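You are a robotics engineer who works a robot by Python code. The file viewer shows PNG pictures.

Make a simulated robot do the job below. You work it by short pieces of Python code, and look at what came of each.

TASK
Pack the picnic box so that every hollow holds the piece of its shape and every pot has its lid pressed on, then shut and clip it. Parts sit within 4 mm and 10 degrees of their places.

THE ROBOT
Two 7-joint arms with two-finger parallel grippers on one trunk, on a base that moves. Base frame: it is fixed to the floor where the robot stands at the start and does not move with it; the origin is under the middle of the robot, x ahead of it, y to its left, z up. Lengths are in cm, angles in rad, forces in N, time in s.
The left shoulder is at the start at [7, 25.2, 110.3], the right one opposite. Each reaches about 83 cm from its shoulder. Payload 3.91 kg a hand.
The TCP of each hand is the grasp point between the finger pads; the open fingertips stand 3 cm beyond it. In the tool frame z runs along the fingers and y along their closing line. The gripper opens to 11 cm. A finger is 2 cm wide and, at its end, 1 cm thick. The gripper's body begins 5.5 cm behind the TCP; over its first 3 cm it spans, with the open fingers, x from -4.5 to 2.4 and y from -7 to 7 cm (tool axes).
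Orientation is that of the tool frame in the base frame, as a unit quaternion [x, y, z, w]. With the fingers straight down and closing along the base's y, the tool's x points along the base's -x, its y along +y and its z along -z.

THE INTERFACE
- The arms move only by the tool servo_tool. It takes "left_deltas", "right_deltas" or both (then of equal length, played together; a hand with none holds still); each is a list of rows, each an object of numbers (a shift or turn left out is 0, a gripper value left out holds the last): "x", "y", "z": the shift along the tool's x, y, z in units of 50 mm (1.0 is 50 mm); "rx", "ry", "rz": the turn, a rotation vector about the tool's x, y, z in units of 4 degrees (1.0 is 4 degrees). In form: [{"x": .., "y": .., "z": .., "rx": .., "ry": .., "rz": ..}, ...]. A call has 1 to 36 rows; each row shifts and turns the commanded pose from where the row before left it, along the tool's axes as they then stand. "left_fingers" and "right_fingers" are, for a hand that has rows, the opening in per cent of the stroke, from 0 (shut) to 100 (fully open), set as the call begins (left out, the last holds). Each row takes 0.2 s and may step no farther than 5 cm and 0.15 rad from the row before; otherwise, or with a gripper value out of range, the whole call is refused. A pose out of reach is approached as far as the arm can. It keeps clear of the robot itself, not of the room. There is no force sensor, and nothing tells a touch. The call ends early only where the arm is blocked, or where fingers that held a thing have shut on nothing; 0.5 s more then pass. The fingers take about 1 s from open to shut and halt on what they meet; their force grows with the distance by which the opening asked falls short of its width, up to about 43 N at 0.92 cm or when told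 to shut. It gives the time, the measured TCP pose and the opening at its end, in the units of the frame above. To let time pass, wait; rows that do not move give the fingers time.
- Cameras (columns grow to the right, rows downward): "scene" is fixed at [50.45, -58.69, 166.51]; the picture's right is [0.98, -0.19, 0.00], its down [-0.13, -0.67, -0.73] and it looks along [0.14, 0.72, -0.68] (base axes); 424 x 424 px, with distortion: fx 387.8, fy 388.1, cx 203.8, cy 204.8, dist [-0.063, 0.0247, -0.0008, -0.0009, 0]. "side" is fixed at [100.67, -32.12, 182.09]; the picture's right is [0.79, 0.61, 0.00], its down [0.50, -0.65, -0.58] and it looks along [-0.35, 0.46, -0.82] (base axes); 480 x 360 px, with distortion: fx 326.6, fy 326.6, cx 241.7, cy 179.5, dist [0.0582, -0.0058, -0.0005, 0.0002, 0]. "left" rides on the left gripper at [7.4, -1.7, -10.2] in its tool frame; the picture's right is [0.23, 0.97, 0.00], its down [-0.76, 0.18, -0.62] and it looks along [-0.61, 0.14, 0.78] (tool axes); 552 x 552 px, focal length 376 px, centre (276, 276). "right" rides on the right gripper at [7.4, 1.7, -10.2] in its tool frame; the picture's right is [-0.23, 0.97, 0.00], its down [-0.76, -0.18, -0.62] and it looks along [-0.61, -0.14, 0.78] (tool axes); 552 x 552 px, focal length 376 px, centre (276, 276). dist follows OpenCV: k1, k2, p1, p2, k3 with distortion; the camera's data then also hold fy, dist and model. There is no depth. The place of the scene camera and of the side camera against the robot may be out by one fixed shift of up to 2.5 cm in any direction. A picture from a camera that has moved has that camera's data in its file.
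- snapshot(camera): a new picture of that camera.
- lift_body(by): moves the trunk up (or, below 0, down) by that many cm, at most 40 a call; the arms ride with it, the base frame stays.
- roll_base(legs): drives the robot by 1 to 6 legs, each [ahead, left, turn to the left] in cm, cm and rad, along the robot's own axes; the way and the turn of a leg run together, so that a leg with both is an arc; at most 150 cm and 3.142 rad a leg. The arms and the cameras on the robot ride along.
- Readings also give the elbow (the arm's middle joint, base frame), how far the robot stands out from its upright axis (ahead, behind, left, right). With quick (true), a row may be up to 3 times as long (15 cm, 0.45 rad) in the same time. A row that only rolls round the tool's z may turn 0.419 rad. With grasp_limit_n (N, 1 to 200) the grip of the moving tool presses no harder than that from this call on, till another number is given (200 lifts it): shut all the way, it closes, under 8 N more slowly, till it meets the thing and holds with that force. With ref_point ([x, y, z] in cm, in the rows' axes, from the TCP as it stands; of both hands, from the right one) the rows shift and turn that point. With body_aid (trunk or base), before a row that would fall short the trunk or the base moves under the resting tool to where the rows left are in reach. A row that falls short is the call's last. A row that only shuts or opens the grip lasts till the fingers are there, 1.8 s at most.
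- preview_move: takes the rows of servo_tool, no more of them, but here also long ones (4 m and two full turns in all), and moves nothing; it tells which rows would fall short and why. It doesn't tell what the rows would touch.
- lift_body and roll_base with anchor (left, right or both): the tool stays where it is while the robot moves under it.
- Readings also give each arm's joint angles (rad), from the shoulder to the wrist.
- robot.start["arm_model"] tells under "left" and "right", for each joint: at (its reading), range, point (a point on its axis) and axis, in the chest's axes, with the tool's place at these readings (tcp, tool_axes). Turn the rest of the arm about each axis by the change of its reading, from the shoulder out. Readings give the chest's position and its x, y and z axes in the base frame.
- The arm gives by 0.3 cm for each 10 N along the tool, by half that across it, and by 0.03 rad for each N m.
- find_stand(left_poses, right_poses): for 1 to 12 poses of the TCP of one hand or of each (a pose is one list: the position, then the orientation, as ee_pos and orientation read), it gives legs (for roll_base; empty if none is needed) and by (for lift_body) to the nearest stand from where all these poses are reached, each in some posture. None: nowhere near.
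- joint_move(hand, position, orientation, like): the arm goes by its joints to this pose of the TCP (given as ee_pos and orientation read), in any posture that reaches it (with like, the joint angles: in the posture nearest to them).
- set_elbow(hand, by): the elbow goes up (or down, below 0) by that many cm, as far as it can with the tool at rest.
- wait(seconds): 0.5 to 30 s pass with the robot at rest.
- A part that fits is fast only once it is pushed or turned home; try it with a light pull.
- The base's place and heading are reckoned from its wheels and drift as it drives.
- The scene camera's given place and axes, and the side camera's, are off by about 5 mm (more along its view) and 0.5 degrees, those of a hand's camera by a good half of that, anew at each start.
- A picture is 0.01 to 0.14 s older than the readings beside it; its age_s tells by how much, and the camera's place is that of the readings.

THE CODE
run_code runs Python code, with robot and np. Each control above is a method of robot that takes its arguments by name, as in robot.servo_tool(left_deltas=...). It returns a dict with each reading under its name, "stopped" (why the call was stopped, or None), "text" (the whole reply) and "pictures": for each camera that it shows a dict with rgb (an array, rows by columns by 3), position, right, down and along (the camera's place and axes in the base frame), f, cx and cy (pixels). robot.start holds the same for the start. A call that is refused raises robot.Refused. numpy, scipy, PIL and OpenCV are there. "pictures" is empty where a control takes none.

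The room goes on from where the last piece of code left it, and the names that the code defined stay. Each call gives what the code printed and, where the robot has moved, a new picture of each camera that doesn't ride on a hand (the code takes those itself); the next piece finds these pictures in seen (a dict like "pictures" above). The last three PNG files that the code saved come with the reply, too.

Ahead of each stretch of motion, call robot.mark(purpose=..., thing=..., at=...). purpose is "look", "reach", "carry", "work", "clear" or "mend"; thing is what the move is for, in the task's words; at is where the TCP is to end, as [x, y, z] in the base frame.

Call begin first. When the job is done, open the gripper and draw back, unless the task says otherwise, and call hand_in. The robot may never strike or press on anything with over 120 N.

Request:
begin()

```text
The code runs in /workdir/runs/start0.
time: 0.0
left_ee_pos: [37.83, 30.7, 123.83]
left_orientation: [-0.001, 1.0, 0.001, 0.0]
left_grip_width: 11.02
left_joint angles: [0.29, 2.307, 0.829, 1.773, 2.403, -1.815, 0.714]
left_elbow: [14.27, 48.25, 133.54]
right_ee_pos: [36.45, -2.39, 124.89]
right_orientation: [0.0, 1.0, 0.001, -0.001]
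right_grip_width: 10.99
right_joint angles: [2.663, 0.213, -1.201, 1.541, -0.958, 2.011, -1.562]
right_elbow: [33.91, -29.5, 129.18]
trunk travel left (down, up): [-36.7, 14.7]
robot x, y, heading: [0.5, -0.27, 0.007]
stands out: [43.1, 30.2, 56.5, 36.6]
chest position: [5.23, 0.02, 111.22]
chest axes: [[0.8698, 0.0, -0.4934], [0.0, 1.0, 0.0], [0.4934, 0.0, 0.8698]]
at 0 s; pictures: scene, side
```

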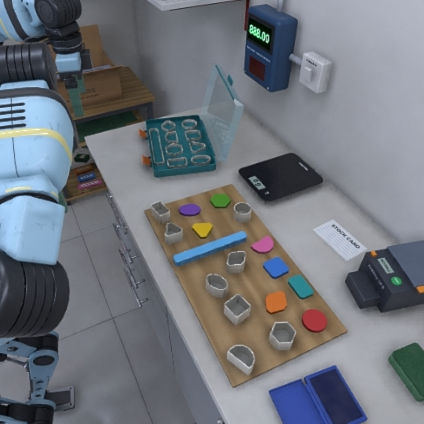

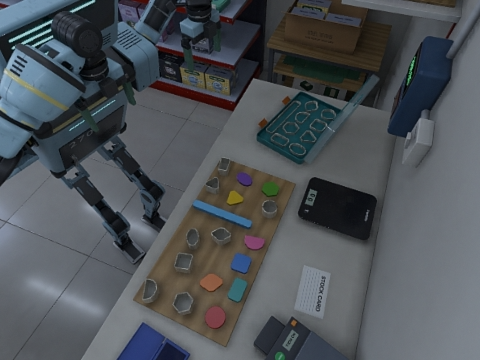

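```python
import numpy as np, cv2
from PIL import Image
st=robot.start
print(st.keys())
for k,v in st.items():
    if k not in('pictures',): print(k,v)
for c,p in st['pictures'].items():
    print(c,{k:v for k,v in p.items() if k!='rgb'})
def up(p,name,box=None,s=3):
    im=Image.fromarray(p['rgb'] if isinstance(p,dict) else p)
    if box: im=im.crop(box)
    im=im.resize((int(im.width*s),int(im.height*s)),Image.LANCZOS); im.save(name)
up(st['pictures']['scene'],'a.png',None,2.6)
up(st['pictures']['side'],'b.png',(100,50,400,360),3.6)
L=robot.snapshot(camera='left');R=robot.snapshot(camera='right')
print(L.keys())
Image.fromarray(np.hstack([L['pictures']['left']['rgb'],R['pictures']['right']['rgb']])).save('c.png')
```

```text
dict_keys(['stopped', 'text', 'time', 'left_ee_pos', 'left_orientation', 'left_grip_width', 'left_joint angles', 'left_elbow', 'right_ee_pos', 'right_orientation', 'right_grip_width', 'right_joint angles', 'right_elbow', 'trunk travel left (down, up)', 'robot x, y, heading', 'stands out', 'chest position', 'chest axes', 'pictures', 'arm_model'])
stopped None
text time: 0.0
left_ee_pos: [37.83, 30.7, 123.83]
left_orientation: [-0.001, 1.0, 0.001, 0.0]
left_grip_width: 11.02
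left_joint angles: [0.29, 2.307, 0.829, 1.773, 2.403, -1.815, 0.714]
left_elbow: [14.27, 48.25, 133.54]
right_ee_pos: [36.45, -2.39, 124.89]
right_orientation: [0.0, 1.0, 0.001, -0.001]
right_grip_width: 10.99
right_joint angles: [2.663, 0.213, -1.201, 1.541, -0.958, 2.011, -1.562]
right_elbow: [33.91, -29.5, 129.18]
trunk travel left (down, up): [-36.7, 14.7]
robot x, y, heading: [0.5, -0.27, 0.007]
stands out: [43.1, 30.2, 56.5, 36.6]
chest position: [5.23, 0.02, 111.22]
chest axes: [[0.8698, 0.0, -0.4934], [0.0, 1.0, 0.0], [0.4934, 0.0, 0.8698]]
time 0.0
left_ee_pos [37.83, 30.7, 123.83]
left_orientation [-0.001, 1.0, 0.001, 0.0]
left_grip_width 11.02
left_joint angles [0.29, 2.307, 0.829, 1.773, 2.403, -1.815, 0.714]
left_elbow [14.27, 48.25, 133.54]
right_ee_pos [36.45, -2.39, 124.89]
right_orientation [0.0, 1.0, 0.001, -0.001]
right_grip_width 10.99
right_joint angles [2.663, 0.213, -1.201, 1.541, -0.958, 2.011, -1.562]
right_elbow [33.91, -29.5, 129.18]
trunk travel left (down, up) [-36.7, 14.7]
robot x, y, heading [0.5, -0.27, 0.007]
stands out [43.1, 30.2, 56.5, 36.6]
chest position [5.23, 0.02, 111.22]
chest axes [[0.8698, 0.0, -0.4934], [0.0, 1.0, 0.0], [0.4934, 0.0, 0.8698]]
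arm_model {'left': {'at': [0.29042, 2.30733, 0.82955, 1.77291, 2.40367, -1.81497, 0.71384], 'range': [[-1.15192, 2.96706], [-0.40143, 2.56563], [-2.56563, 2.56563], [0.03491, 2.51327], [-2.86234, 2.86234], [-2.00713, 2.00713], [-3.00197, 3.00197]], 'point': [[2.0, 18.2, 0.0], [2.0, 25.2, 0.0], [0.08, 32.6, 6.43], [-2.93, 48.37, 23.57], [1.9, 44.01, 31.53], [12.74, 30.76, 43.5], [15.46, 30.76, 38.72]], 'axis': [[0.0, -1.0, 0.0], [0.9581, 0.0, 0.2864], [0.1924, -0.7408, -0.6436], [0.85, 0.4535, -0.2679], [-0.519, 0.6342, -0.5731], [-0.5683, -0.7568, -0.3228], [-0.4941, 0.0002, 0.8694]], 'slides': [False, False, False, False, False, False, False], 'tcp': [22.13, 30.76, 26.98], 'tool_axes': [[-0.8694, -0.0015, -0.4941], [-0.0012, 1.0, -0.0009], [0.4941, -0.0002, -0.8694]]}, 'right': {'at': [2.66285, 0.21241, -1.20114, 1.54147, -0.95906, 2.00992, -1.56242], 'range': [[-1.15192, 2.96706], [-0.40143, 2.56563], [-2.56563, 2.56563], [0.03491, 2.51327], [-2.86234, 2.86234], [-2.00713, 2.00713], [-3.00197, 3.00197]], 'point': [[2.0, -18.2, 0.0], [2.0, -25.2, 0.0], [6.5, -27.3, 8.66], [16.3, -29.48, 29.9], [15.54, -21.29, 36.07], [11.0, -2.39, 43.72], [13.72, -2.39, 38.93]], 'axis': [[0.0, -1.0, 0.0], [0.8876, 0.0, -0.4607], [0.4503, -0.2107, 0.8676], [-0.8627, -0.3532, 0.362], [-0.2169, 0.905, 0.3661], [-0.8695, -0.0086, -0.4939], [0.494, 0.0003, -0.8695]], 'slides': [False, False, False, False, False, False, False], 'tcp': [20.39, -2.38, 27.19], 'tool_axes': [[-0.8695, -0.0001, -0.494], [-0.0002, 1.0, 0.0002], [0.494, 0.0003, -0.8695]]}}
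scene {'position': array([ 50.45, -58.69, 166.51]), 'right': array([ 0.9816, -0.1908,  0.    ]), 'down': array([-0.1306, -0.6718, -0.7291]), 'along': array([ 0.1391,  0.7157, -0.6844]), 'f': 387.8, 'cx': 203.8, 'cy': 204.8, 'fy': 388.1, 'dist': array([-0.063 ,  0.0247, -0.0008, -0.0009,  0.    ]), 'model': 'radial', 'age_s': 0.025}
right {'position': array([ 29.03,  -0.66, 135.03]), 'right': array([2.271e-01, 9.739e-01, 8.000e-04]), 'down': array([ 0.7616, -0.1781,  0.623 ]), 'along': array([ 0.6068, -0.1409, -0.7822]), 'f': 376.5, 'cx': 276.0, 'cy': 276.0, 'age_s': 0.04}
left {'position': array([ 30.52,  29.08, 134.18]), 'right': array([-0.2284,  0.9736,  0.0013]), 'down': array([0.7603, 0.1776, 0.6249]), 'along': array([ 0.6082,  0.1436, -0.7807]), 'f': 376.5, 'cx': 276.0, 'cy': 276.0, 'age_s': 0.044}
side {'position': array([100.67, -32.12, 182.09]), 'right': array([0.7908, 0.612 , 0.    ]), 'down': array([ 0.4999, -0.6459, -0.5771]), 'along': array([-0.3532,  0.4563, -0.8167]), 'f': 326.6, 'cx': 241.7, 'cy': 179.5, 'fy': 326.6, 'dist': array([ 0.0582, -0.0058, -0.0005,  0.0002,  0.    ]), 'model': 'radial', 'age_s': 0.023}
dict_keys(['stopped', 'text', 'taken', 'pictures'])
at 0 s; pictures: a.png, b.png, c.png
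```

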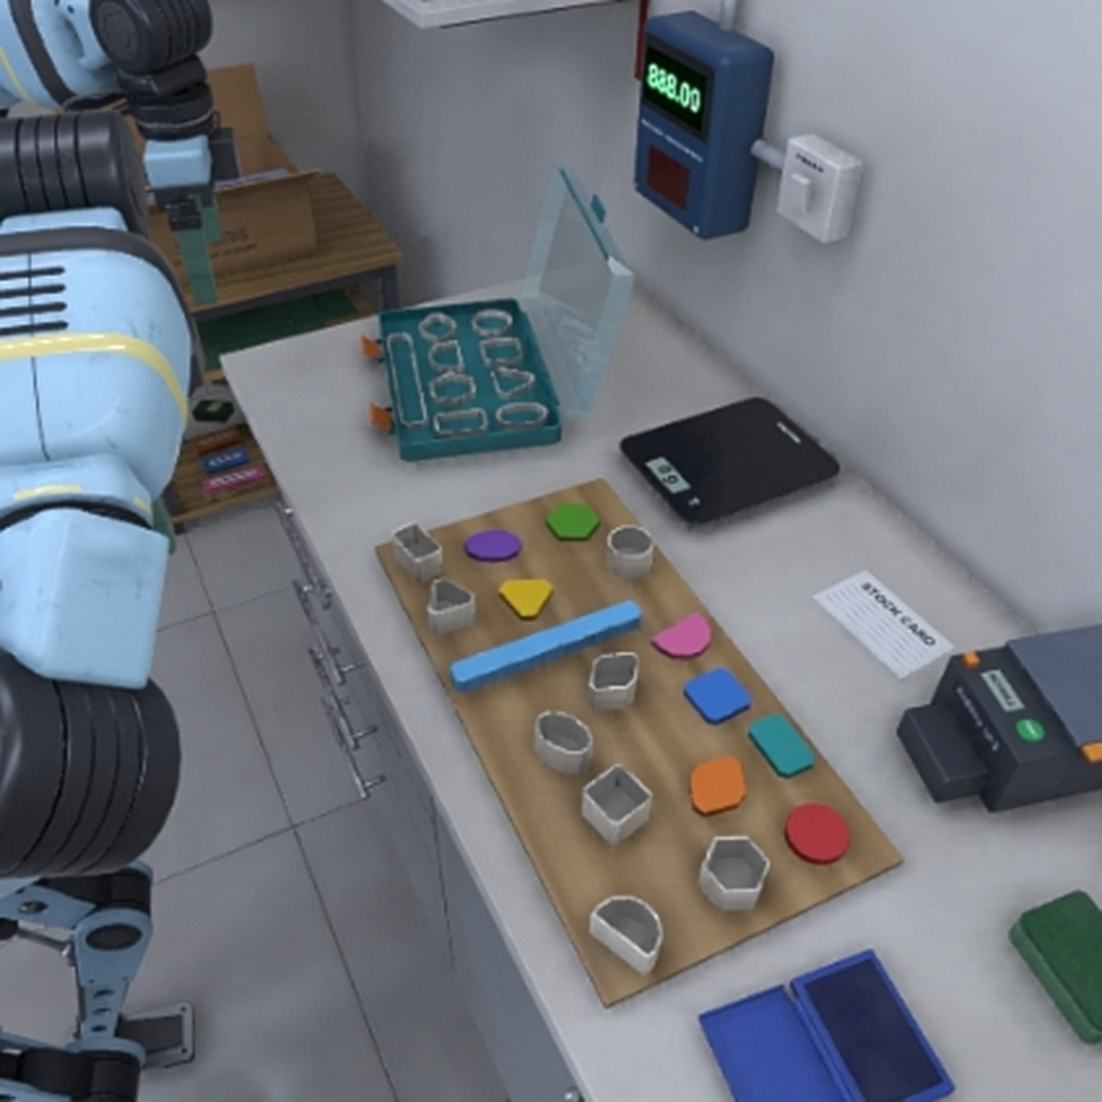

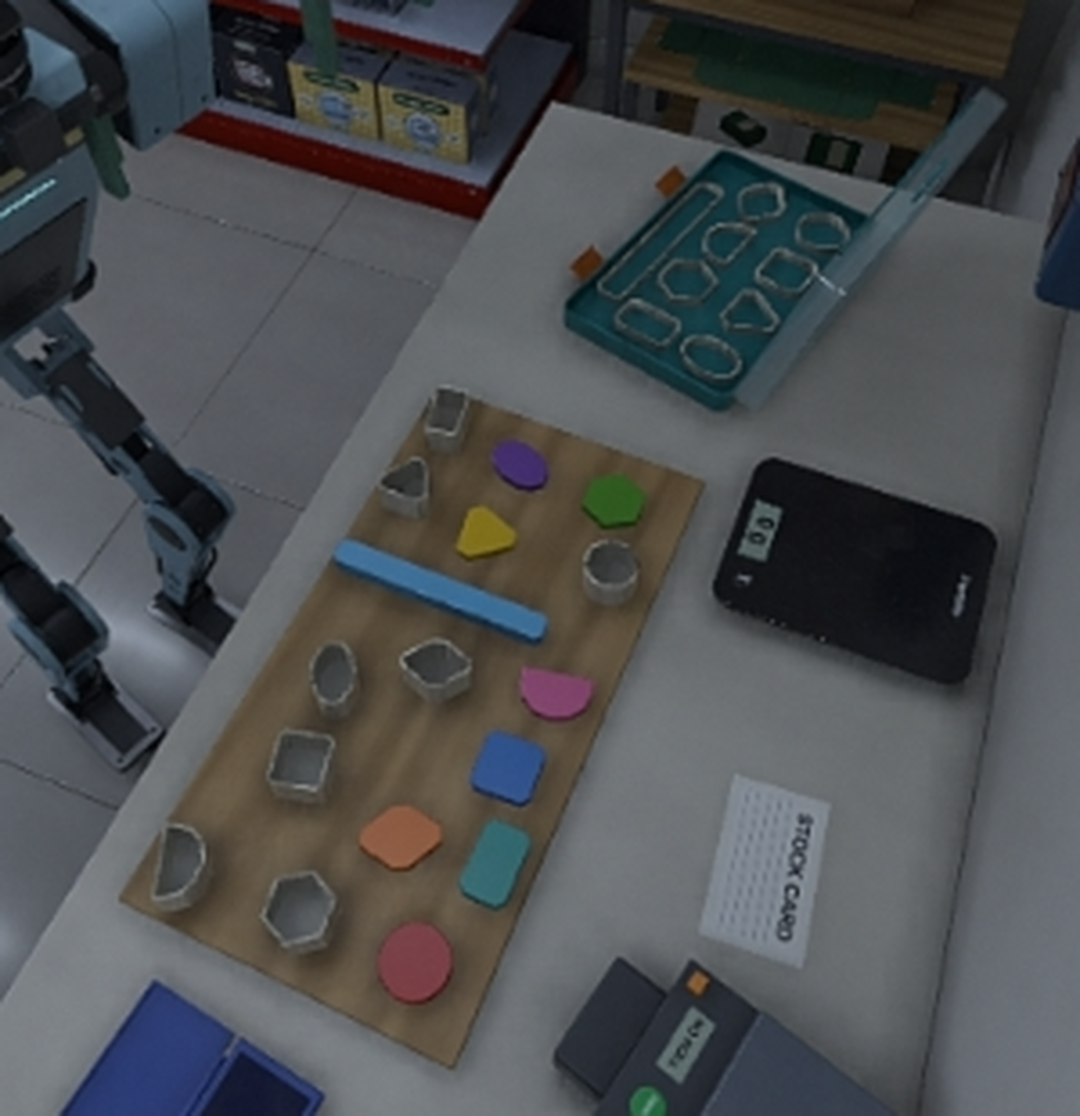

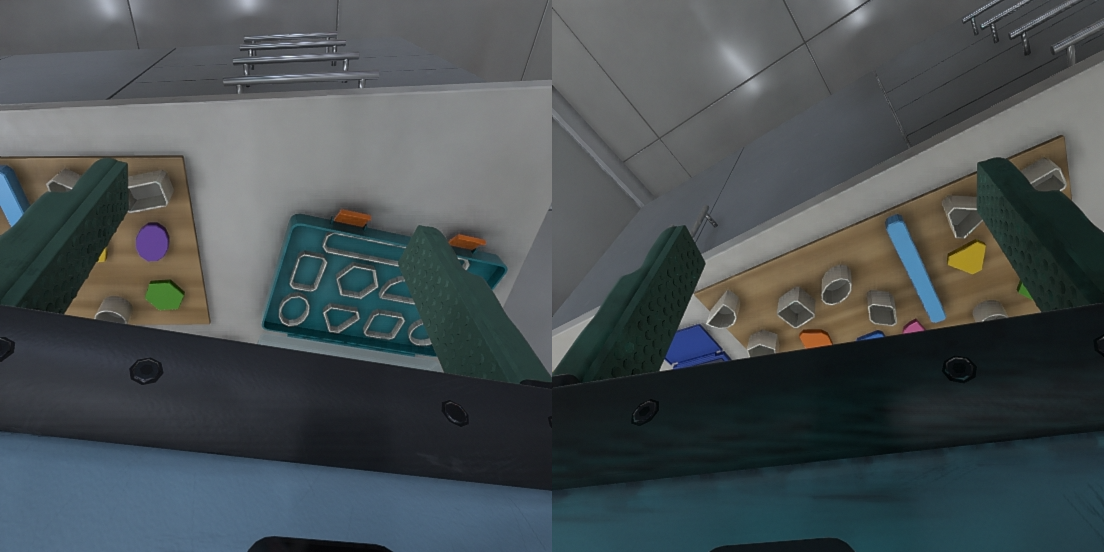

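```python
from scipy.spatial.transform import Rotation as Rot
from scipy.optimize import least_squares
P0=dict(st['pictures']); P0['left']=L['pictures']['left']; P0['right']=R['pictures']['right']
def Kmat(p): return np.array([[p['f'],0,p['cx']],[0,p.get('fy',p['f']),p['cy']],[0,0,1]])
def Rm(p): return np.array([p['right'],p['down'],p['along']])
def proj(p,X):
    X=np.asarray(X,float); c=(X-p['position'])@Rm(p).T
    x=c[...,0]/c[...,2]; y=c[...,1]/c[...,2]
    if 'dist' in p:
        k1,k2,p1,p2,k3=p['dist']; r2=x*x+y*y; d=1+k1*r2+k2*r2**2+k3*r2**3
        x,y=x*d+2*p1*x*y+p2*(r2+2*x*x), y*d+p1*(r2+2*y*y)+2*p2*x*y
    return np.stack([p['f']*x+p['cx'],p.get('fy',p['f'])*y+p['cy']],-1)
def ray(p,uv):
    uv=np.asarray(uv,float).reshape(-1,1,2)
    n=cv2.undistortPoints(uv,Kmat(p),np.asarray(p.get('dist',np.zeros(5)),float)).reshape(-1,2)
    d=np.c_[n,np.ones(len(n))]@Rm(p); return d/np.linalg.norm(d,axis=1,keepdims=True)
def onz(p,uv,z):
    d=ray(p,uv); t=(z-p['position'][2])/d[:,2]; return (p['position']+d*t[:,None]).squeeze()
def tri(obs):
    A=np.zeros((3,3));b=np.zeros(3)
    for p,uv in obs:
        d=ray(p,uv)[0];M=np.eye(3)-np.outer(d,d);A+=M;b+=M@p['position']
    X=np.linalg.solve(A,b); return X,[np.round(proj(p,X)-uv,1) for p,uv in obs]
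def crop(p,box,s,grid=10,gain=1.0):
    im=p['rgb'] if isinstance(p,dict) else p
    x0,y0,x1,y1=box
    c=cv2.resize(np.clip(im[y0:y1,x0:x1]*gain,0,255).astype(np.uint8),None,fx=s,fy=s,interpolation=cv2.INTER_CUBIC)
    if grid:
        for u in range(-(-x0//grid)*grid,x1,grid):
            X=int((u-x0+.5)*s); cv2.line(c,(X,0),(X,8),(255,255,0),1); cv2.putText(c,str(u),(X-12,20),0,.38,(255,255,0),1)
            for v in range(-(-y0//grid)*grid,y1,grid): cv2.circle(c,(X,int((v-y0+.5)*s)),1,(255,255,0),-1)
        for v in range(-(-y0//grid)*grid,y1,grid):
            Y=int((v-y0+.5)*s); cv2.putText(c,str(v),(0,Y+4),0,.38,(255,255,0),1)
    return c
def ortho(p,z,x0,x1,y0,y1,s=20,grid=5,gain=1.0):
    # picture: up = +x, right = -y
    xs=x1-(np.arange(int((x1-x0)*s))+.5)/s; ys=y1-(np.arange(int((y1-y0)*s))+.5)/s
    X,Y=np.meshgrid(xs,ys,indexing='ij'); uv=proj(p,np.stack([X,Y,np.full_like(X,z)],-1)).astype(np.float32)
    o=cv2.remap(np.clip(p['rgb']*gain,0,255).astype(np.uint8),uv[...,0],uv[...,1],cv2.INTER_CUBIC)
    if grid:
        for x in np.arange(np.ceil(x0/grid)*grid,x1,grid):
            cv2.putText(o,'%g'%x,(0,int((x1-x)*s)+4),0,.4,(255,255,0),1)
            for y in np.arange(np.ceil(y0/grid)*grid,y1,grid): cv2.circle(o,(int((y1-y)*s),int((x1-x)*s)),1,(255,255,0),-1)
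        for y in np.arange(np.ceil(y0/grid)*grid,y1,grid): cv2.putText(o,'%g'%y,(int((y1-y)*s)-8,12),0,.4,(255,255,0),1)
    return o
def sv(im,n): Image.fromarray(im).save(n)
sv(crop(P0['scene'],(130,55,255,185),8),'a.png')
sv(crop(P0['side'],(245,65,390,175),8,gain=1.6),'b.png')
sv(crop(P0['left'],(250,195,520,365),5,gain=1.6),'c.png')
```

```text
at 0 s; pictures: a.png, b.png, c.png
```

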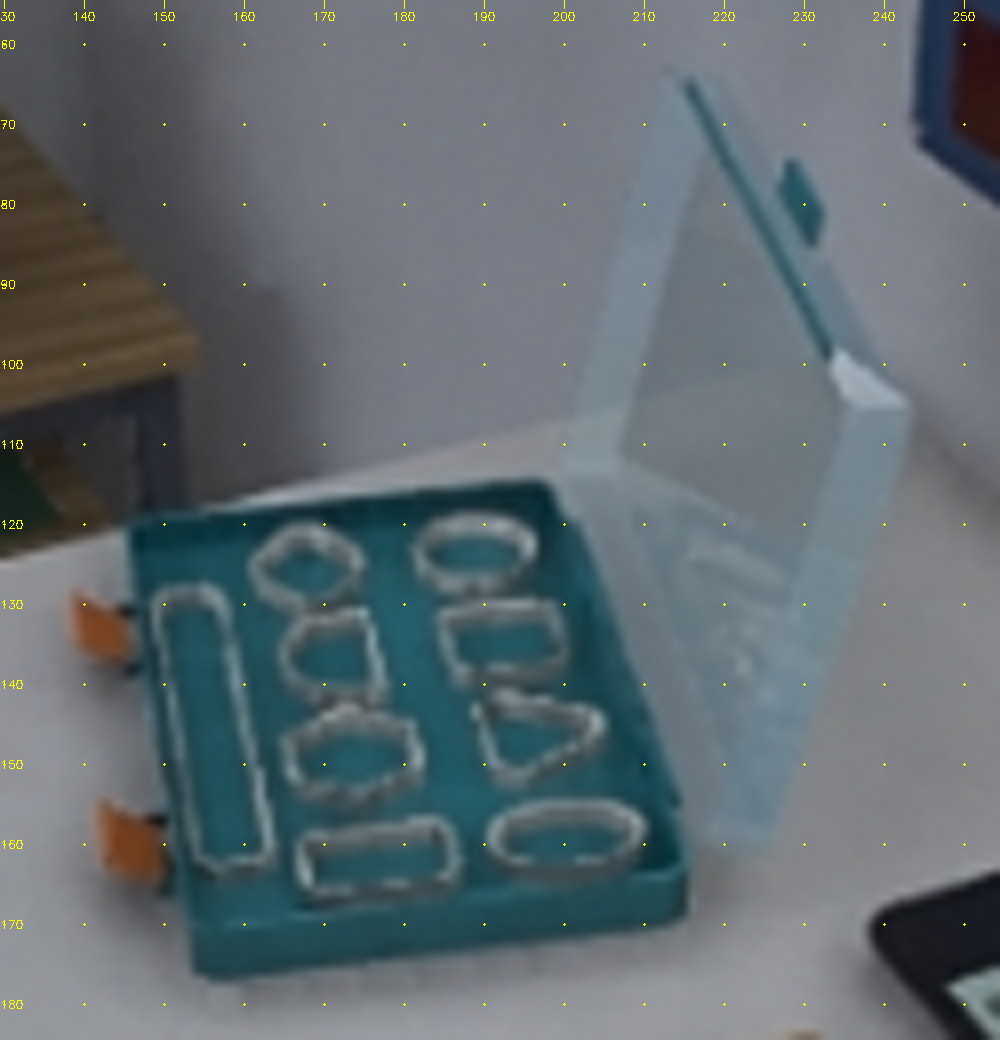

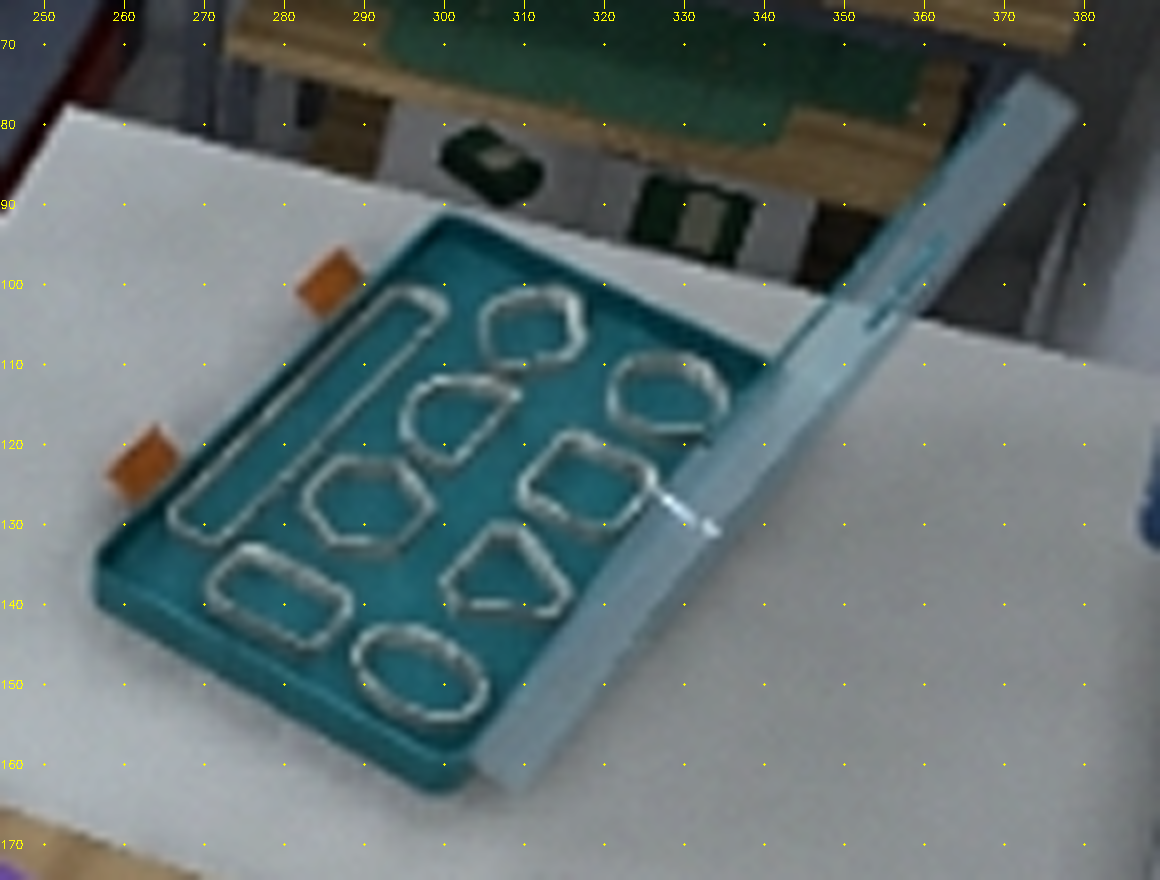

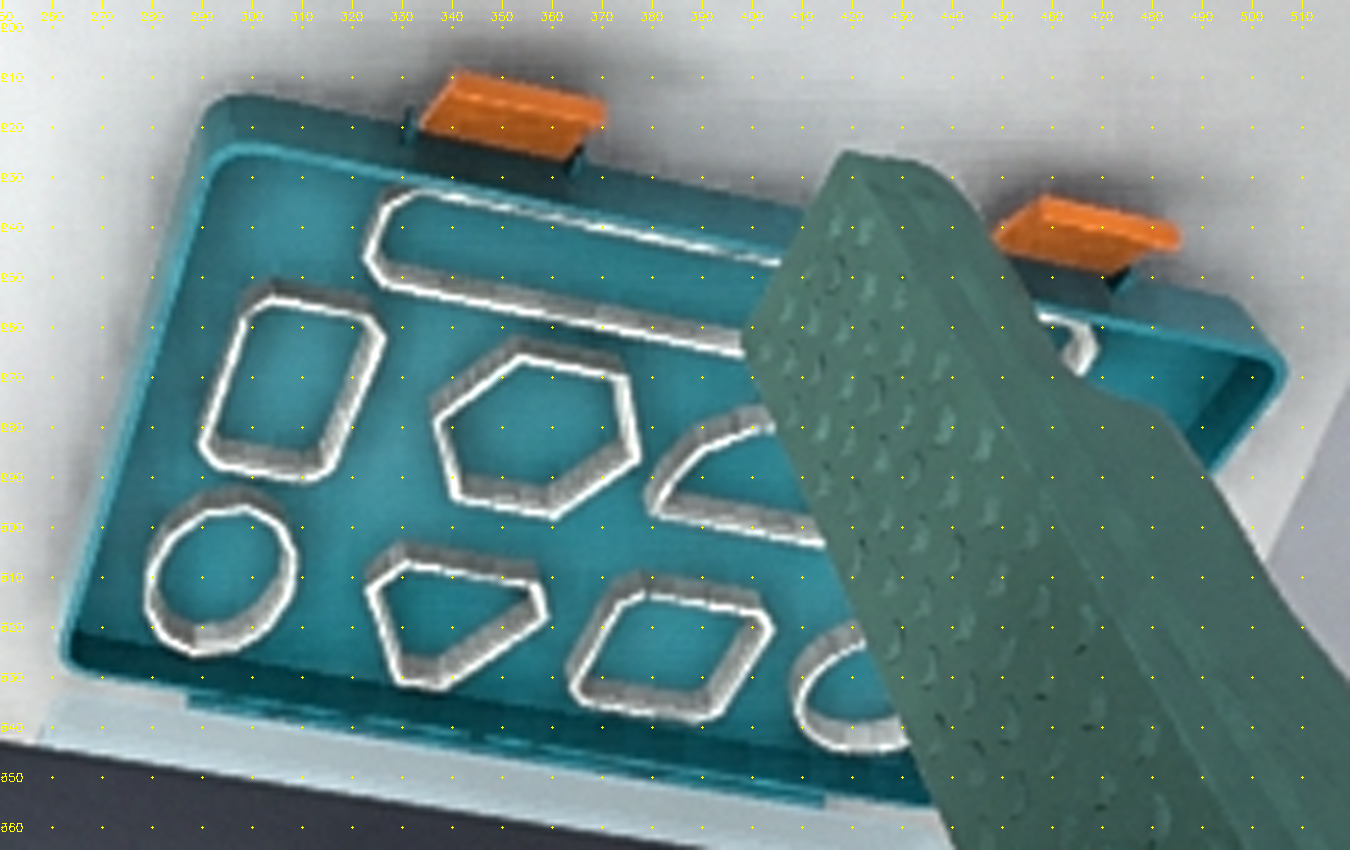

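```python
sv(crop(P0['scene'],(135,175,355,395),5.5),'a.png')
sv(crop(P0['side'],(125,150,305,355),6,gain=1.6),'b.png')
a=crop(P0['right'],(130,120,552,375),3,grid=20,gain=1.6); b=crop(P0['left'],(0,140,422,340),3,grid=20,gain=1.6)
sv(np.vstack([a,b]),'c.png')
```

```text
at 0 s; pictures: a.png, b.png, c.png
```

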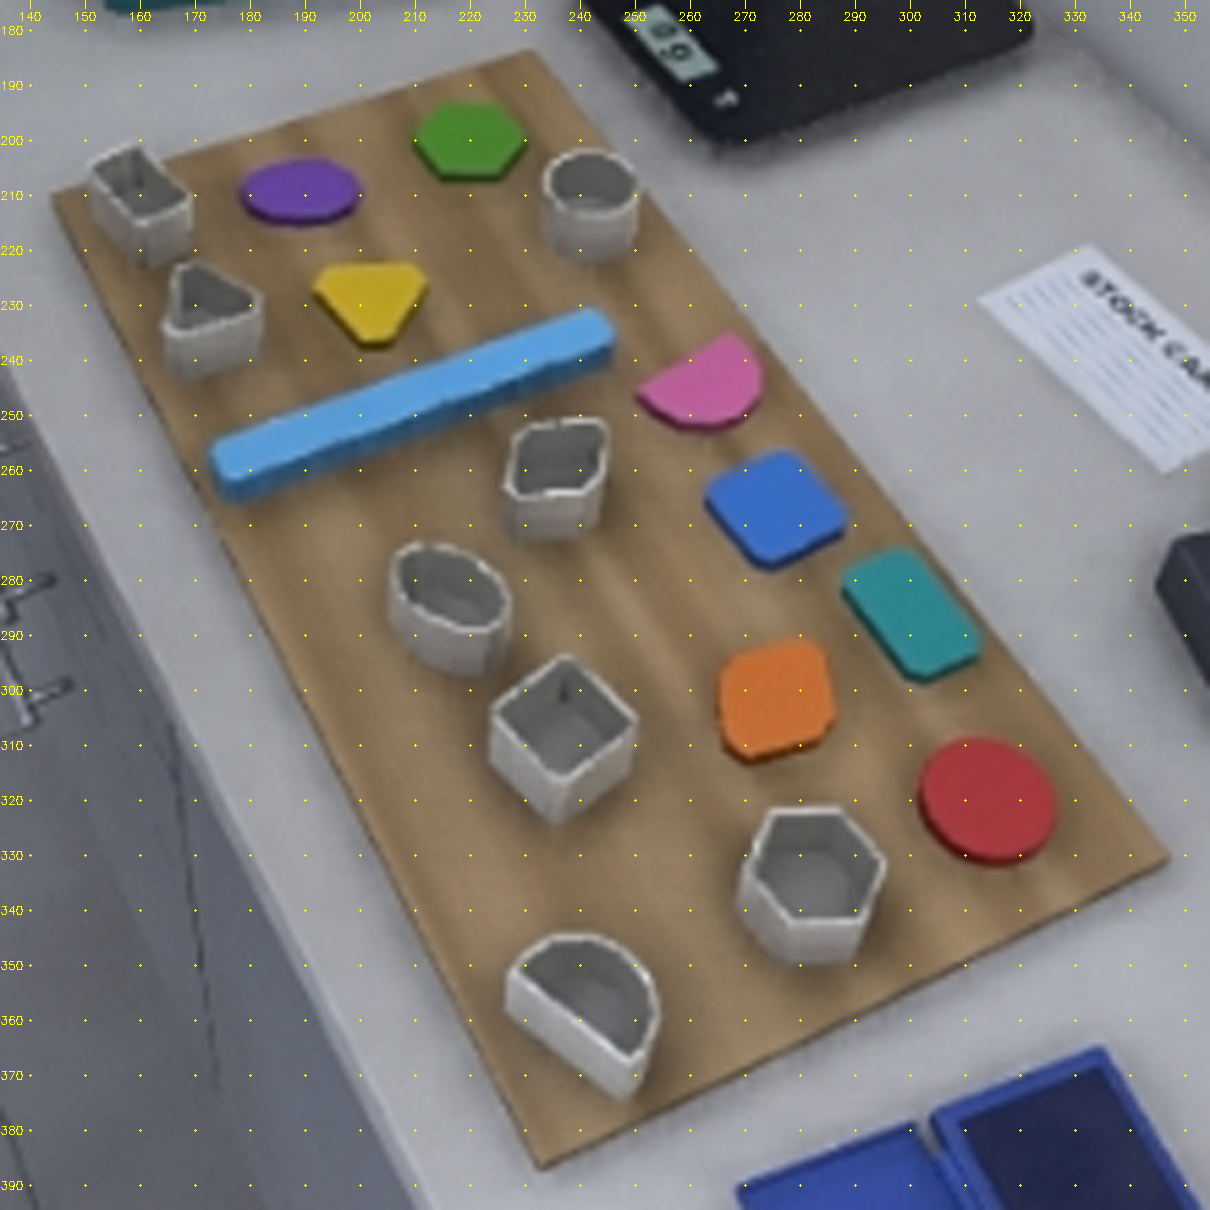

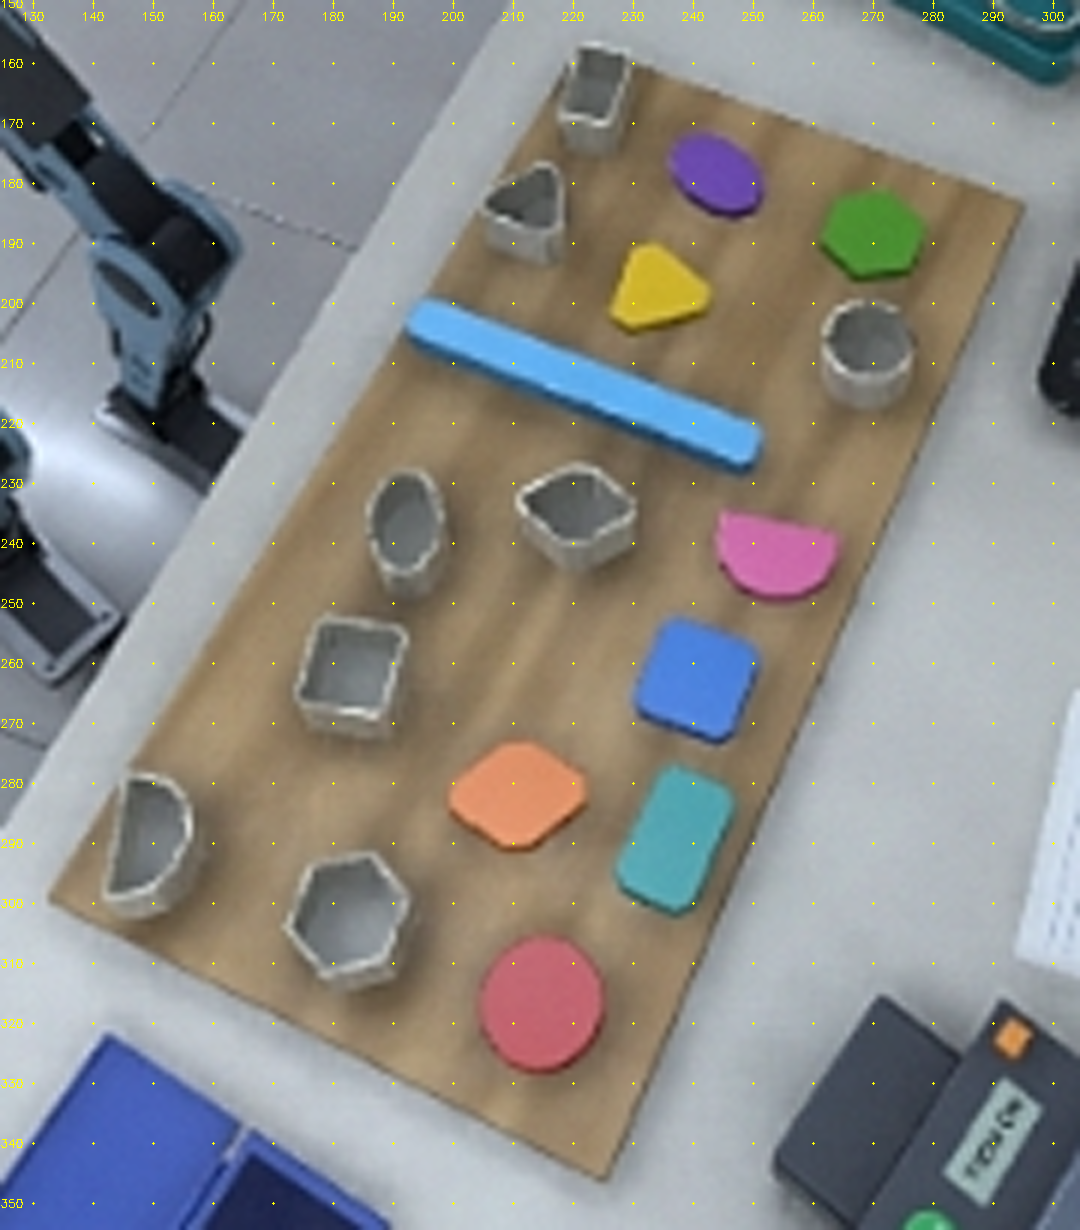

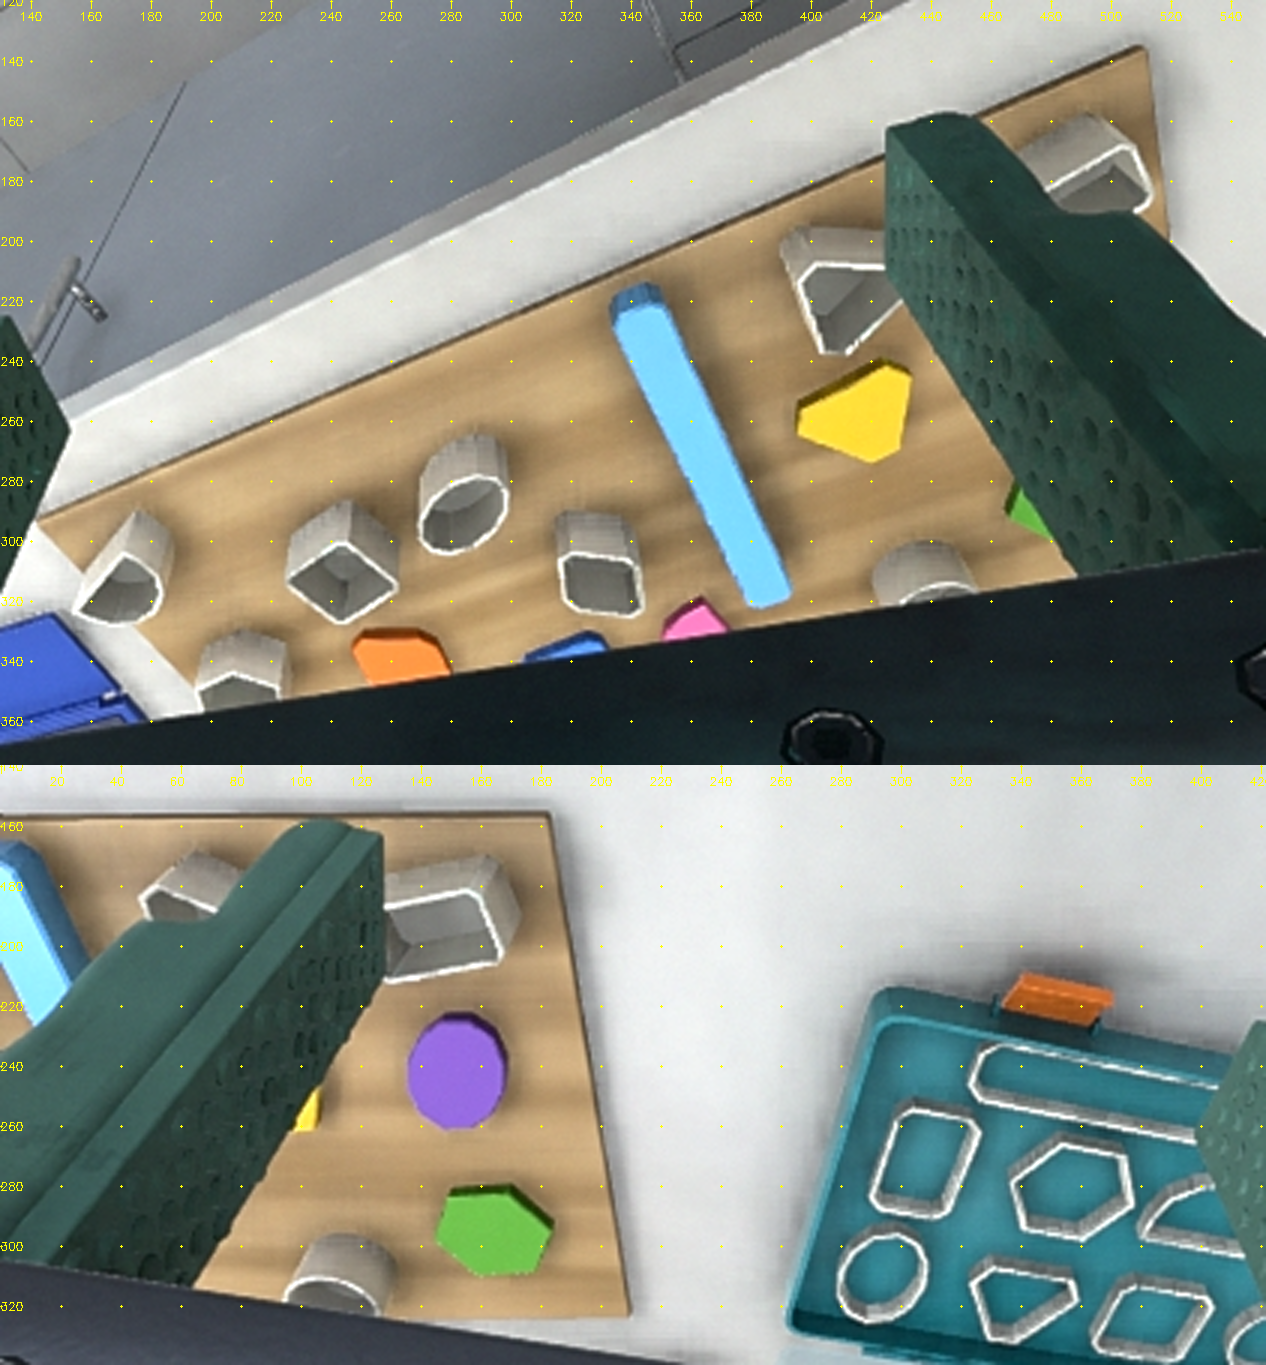

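```python
pts={
'B1':dict(scene=(143.8,210),right=(511,136),left=(182.5,156.8)),
'B2':dict(scene=(231.3,183.5),side=(295.3,183.5),left=(209.5,323)),
'B3':dict(scene=(233,386.5),side=(132.5,299),right=(141,295)),
'B4':dict(scene=(347,330.3),side=(225.5,346)),
'purple':dict(scene=(189.3,208.7),side=(243.7,178.0),left=(152,243)),
'green':dict(scene=(220,199.5),side=(270,188),left=(164.5,296)),
'yellow':dict(scene=(202,228.3),side=(233.8,197.0),right=(416,258)),
'sq':dict(scene=(237,304.8),side=(183.2,260.7),right=(244,313.7)),
'oval':dict(scene=(216.5,281),side=(192.2,236.5),right=(284,291.5)),
'dia':dict(scene=(235.8,257.7),side=(220.6,234.2),right=(330,314.5)),
'bar1':dict(scene=(174.3,259),side=(193.2,201),right=(342.5,222)),
'bar2':dict(scene=(244.8,232.7),side=(250.6,223.8),right=(386,321)),
'hhex':dict(scene=(173.6,148.2),side=(290.5,127.2),left=(357.3,282)),
'hrect':dict(scene=(176.7,161.3),side=(279.3,138.8),left=(308,272.3)),
'hoval':dict(scene=(200.2,158.6),side=(296.9,148.5),left=(293.8,310.7)),
'hsq':dict(scene=(192.2,133.8),side=(317.8,124.6),left=(383.5,326)),
}
def adj(p,v):
    q=dict(p); Rr=Rot.from_rotvec(v[3:]).as_matrix()
    q['position']=p['position']+v[:3]
    for k in('right','down','along'): q[k]=Rr@p[k]
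    return q
cams=['scene','side','left','right']
X0={k:tri([(P0[c],np.array(uv)) for c,uv in o.items()]) for k,o in pts.items()}
for k,v in X0.items(): print(k,np.round(v[0],2),v[1])
def res(x):
    r=[];C={c:adj(P0[c],x[6*i:6*i+6]) for i,c in enumerate(cams)};sh=x[24:27]
    for i,c in enumerate(cams):
        if i<2: r+=list((x[6*i:6*i+3]-sh)/.5)+list(x[6*i+3:6*i+6]/.008)
        else: r+=list(x[6*i:6*i+3]/.25)+list(x[6*i+3:6*i+6]/.005)
    r+=list(sh/1.5)
    for j,(k,o) in enumerate(pts.items()):
        for c,uv in o.items(): r+=list((proj(C[c],x[27+3*j:30+3*j])-uv)/.5)
    return np.array(r)
s=least_squares(res,np.r_[np.zeros(27),np.concatenate([v[0] for v in X0.values()])])
print(s.cost,np.round(s.x[:27],3))
for j,k in enumerate(pts): print(k,np.round(s.x[27+3*j:30+3*j],2))
CA={c:s.x[6*i:6*i+6] for i,c in enumerate(cams)}
C0={c:adj(P0[c],CA[c]) for c in cams}
```

```text
B1 [49.14 22.25 90.74] [array([ 0.9, -1.5]), array([-3.3, -1.2]), array([ 0.3, -1.6])]
B2 [76.32 28.73 90.55] [array([ 1.1, -0.8]), array([-0.7, -0. ]), array([ 0.4, -1.4])]
B3 [ 61.98 -30.29  90.59] [array([ 1.3, -1.7]), array([-0.1,  0.2]), array([-1.8, -1.8])]
B4 [ 88.96 -23.64  89.95] [array([0.1, 0.1]), array([ 0. , -0.1])]
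purple [61.66 19.25 91.55] [array([ 0.7, -0.9]), array([-0.3,  0.2]), array([-0.1, -1.9])]
green [71.01 21.37 91.53] [array([ 0.9, -1. ]), array([-0.4,  0.2]), array([ 0.1, -1.7])]
yellow [63.75 11.37 91.48] [array([ 0.6, -1.4]), array([0., 0.]), array([-2.1, -2. ])]
sq [ 66.58 -14.72  93.8 ] [array([ 1.2, -1.2]), array([ 0.4, -0.4]), array([-2.4, -1.9])]
oval [63.55 -7.82 93.9 ] [array([ 1.1, -1.1]), array([ 0.2, -0.4]), array([-2.2, -2. ])]
dia [69.6  -2.07 93.86] [array([ 1.3, -1.1]), array([ 0.2, -0.7]), array([-2.5, -2.2])]
bar1 [54.93  1.77 92.42] [array([ 0.3, -1.7]), array([0.4, 0.3]), array([-3. , -2.1])]
bar2 [74.21  6.43 92.74] [array([ 1. , -1.1]), array([-0.2, -0.3]), array([-1.6, -2. ])]
hhex [61.38 48.52 92.05] [array([ 1. , -0.9]), array([-0.6,  0.2]), array([ 0.5, -1.9])]
hrect [61.33 41.08 92.04] [array([ 1. , -0.8]), array([-0.5,  0.1]), array([ 0.4, -1.7])]
hoval [68.98 41.02 92.1 ] [array([ 1. , -0.9]), array([-0.6,  0.1]), array([ 0.3, -1.8])]
hsq [68.91 55.8  92.19] [array([ 0.9, -0.9]), array([-0.6,  0.2]), array([ 0.4, -1.7])]
5.626700238177513 [ 0.264  0.588  0.352 -0.     0.001 -0.003 -0.1    0.699  0.133 -0.004
 -0.     0.001  0.008  0.091  0.022  0.001 -0.     0.001 -0.01  -0.108
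 -0.029  0.001  0.    -0.002  0.078  0.61   0.23 ]
B1 [49.3  22.43 90.94]
B2 [76.43 28.92 90.84]
B3 [ 61.98 -30.    90.98]
B4 [ 88.99 -23.39  90.8 ]
purple [61.81 19.51 91.86]
green [71.14 21.61 91.83]
yellow [63.86 11.44 91.86]
sq [ 66.61 -14.49  94.19]
oval [63.59 -7.64 94.31]
dia [69.66 -1.92 94.27]
bar1 [55.08  1.95 92.77]
bar2 [74.27  6.47 93.14]
hhex [61.55 48.66 92.35]
hrect [61.49 41.23 92.34]
hoval [69.14 41.19 92.39]
hsq [69.08 55.95 92.45]
at 0 s; pictures: none, as the robot has not moved
```

```python
sv(np.vstack([ortho(C0['scene'],94.25,46,92,-32,30,18),]),'a.png')
sv(np.vstack([ortho(C0['side'],91.85,46,92,-32,30,18,gain=1.6),]),'b.png')
sv(np.hstack([ortho(C0['side'],92.35,48,80,34,70,20,gain=1.7),ortho(C0['left'],92.35,48,80,34,70,20,gain=1.6)]),'c.png')
```

```text
at 0 s; pictures: a.png, b.png, c.png
```

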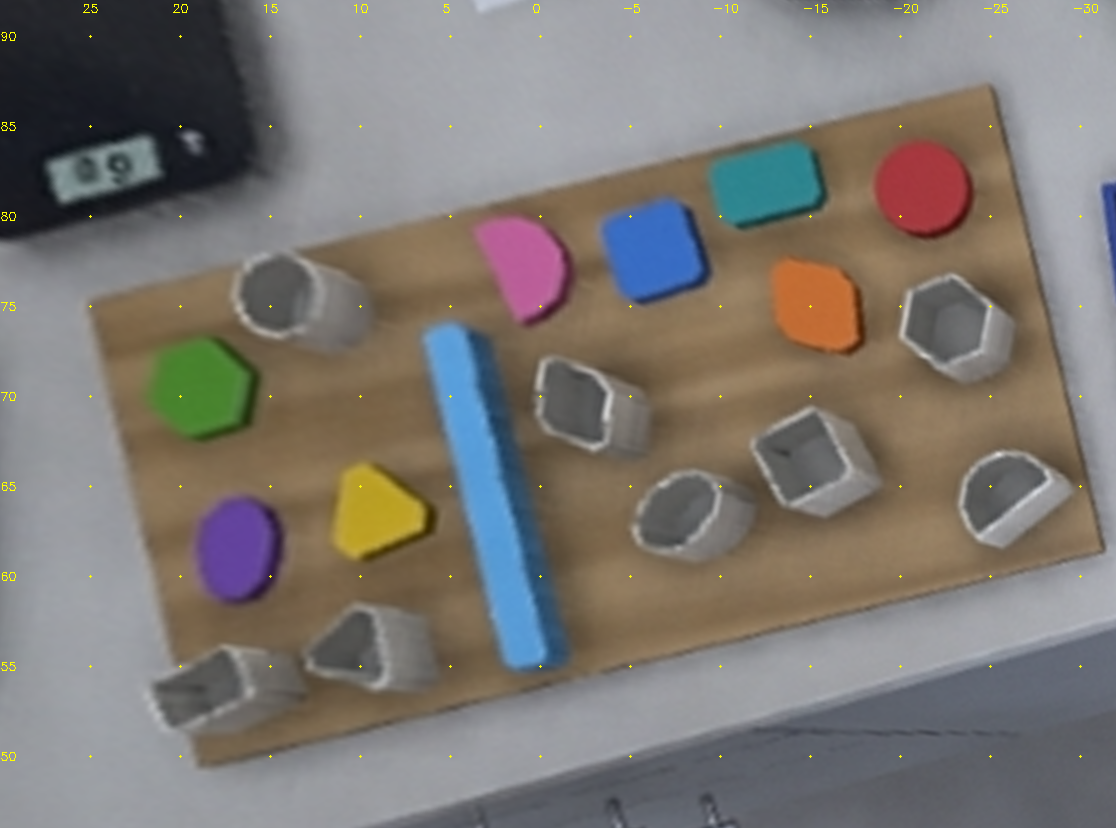

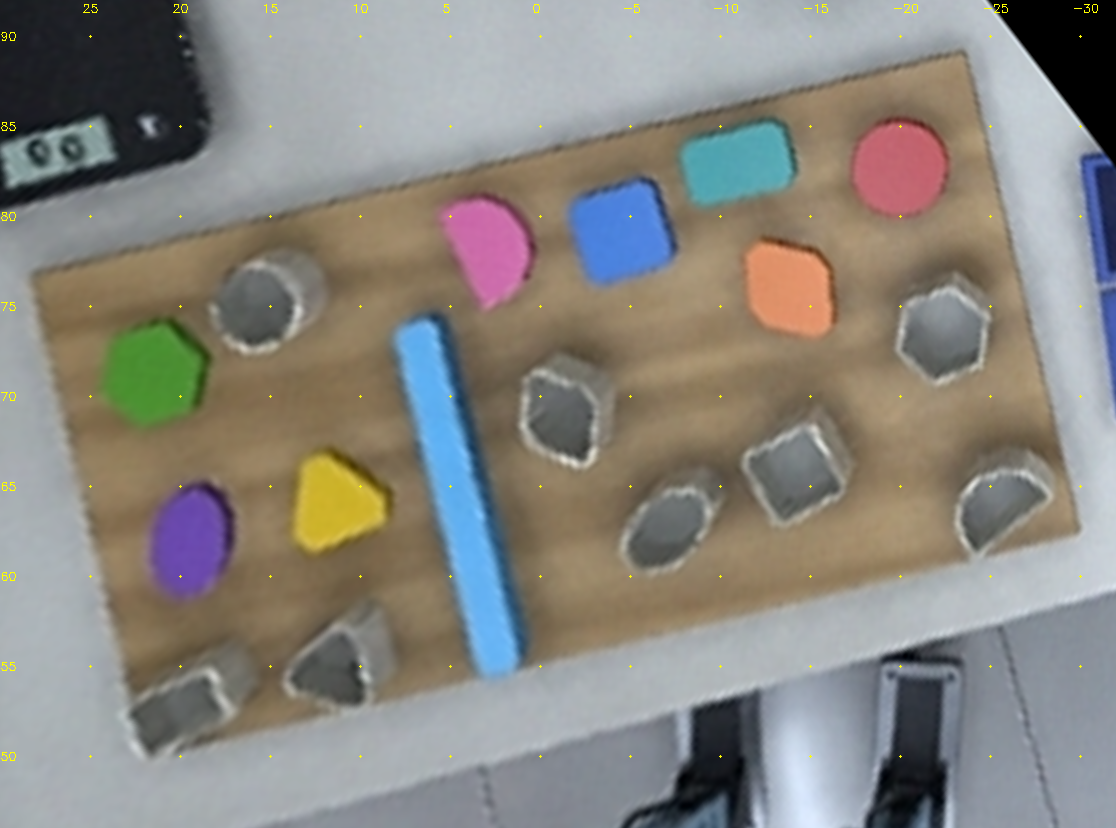

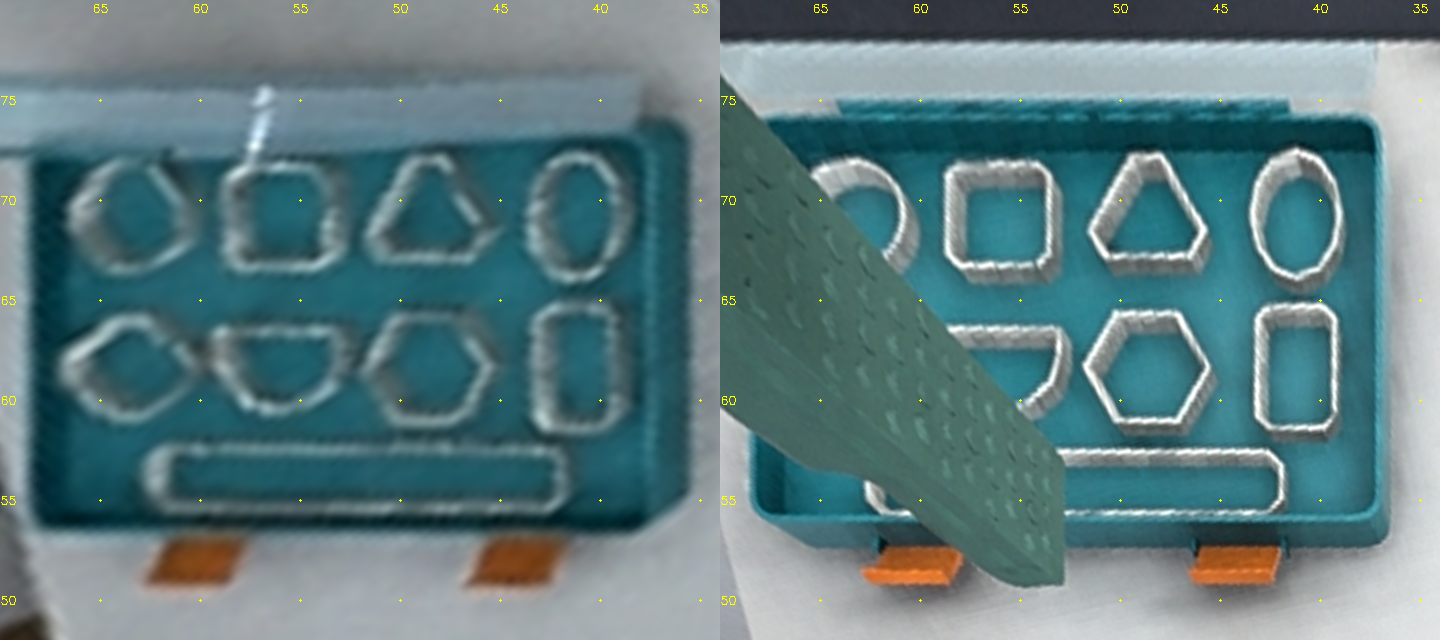

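```python
R0=np.diag([-1.,1,-1])
def Rt(yaw_deg): return Rot.from_euler('z',yaw_deg,degrees=True).as_matrix()@R0
def pose(p,yaw): return list(map(float,p))+list(map(float,Rot.from_matrix(Rt(yaw)).as_quat()))
print('edge',onz(C0['side'],[(253,77.8),(207,152),(125,287)],90.5))
print('edge',onz(C0['scene'],[(84.5,136.5),(213,393)],90.5))
for ps in ([pose((82.7,-20,94),-30),pose((69,63.3,97),0),pose((53,19,97),0),pose((65,-25.5,97),-30)],
           [pose((69,63.3,97),0),pose((53,19,97),0),pose((65,-25.5,97),-30),pose((74,-22.5,97),-30)],
           [pose((69,63.3,97),0),pose((53,19,97),0)]):
    r=robot.find_stand(left_poses=ps); print(r['text'])
sv(crop(P0['scene'],(0,180,200,424),5,grid=20),'a.png')
sv(crop(P0['side'],(0,0,260,300),4,grid=20,gain=1.6),'b.png')
```

```text
edge [[ 31.71377982  65.14913803  90.5       ]
 [ 43.47972408  21.29549117  90.5       ]
 [ 57.70650748 -29.02082189  90.5       ]]
edge [[ 31.56205194  64.86220127  90.5       ]
 [ 57.96772265 -30.30023935  90.5       ]]
legs: [[15.0, 15.0, 0.0], [0.0, 0.0, -1.047]]
by: -20.0
legs: [[15.0, 15.0, 0.0], [0.0, 0.0, -1.047]]
by: -20.0
legs: [[22.5, 7.5, 0.0]]
by: 0.0
at 0 s; pictures: scene, side, a.png, b.png
```

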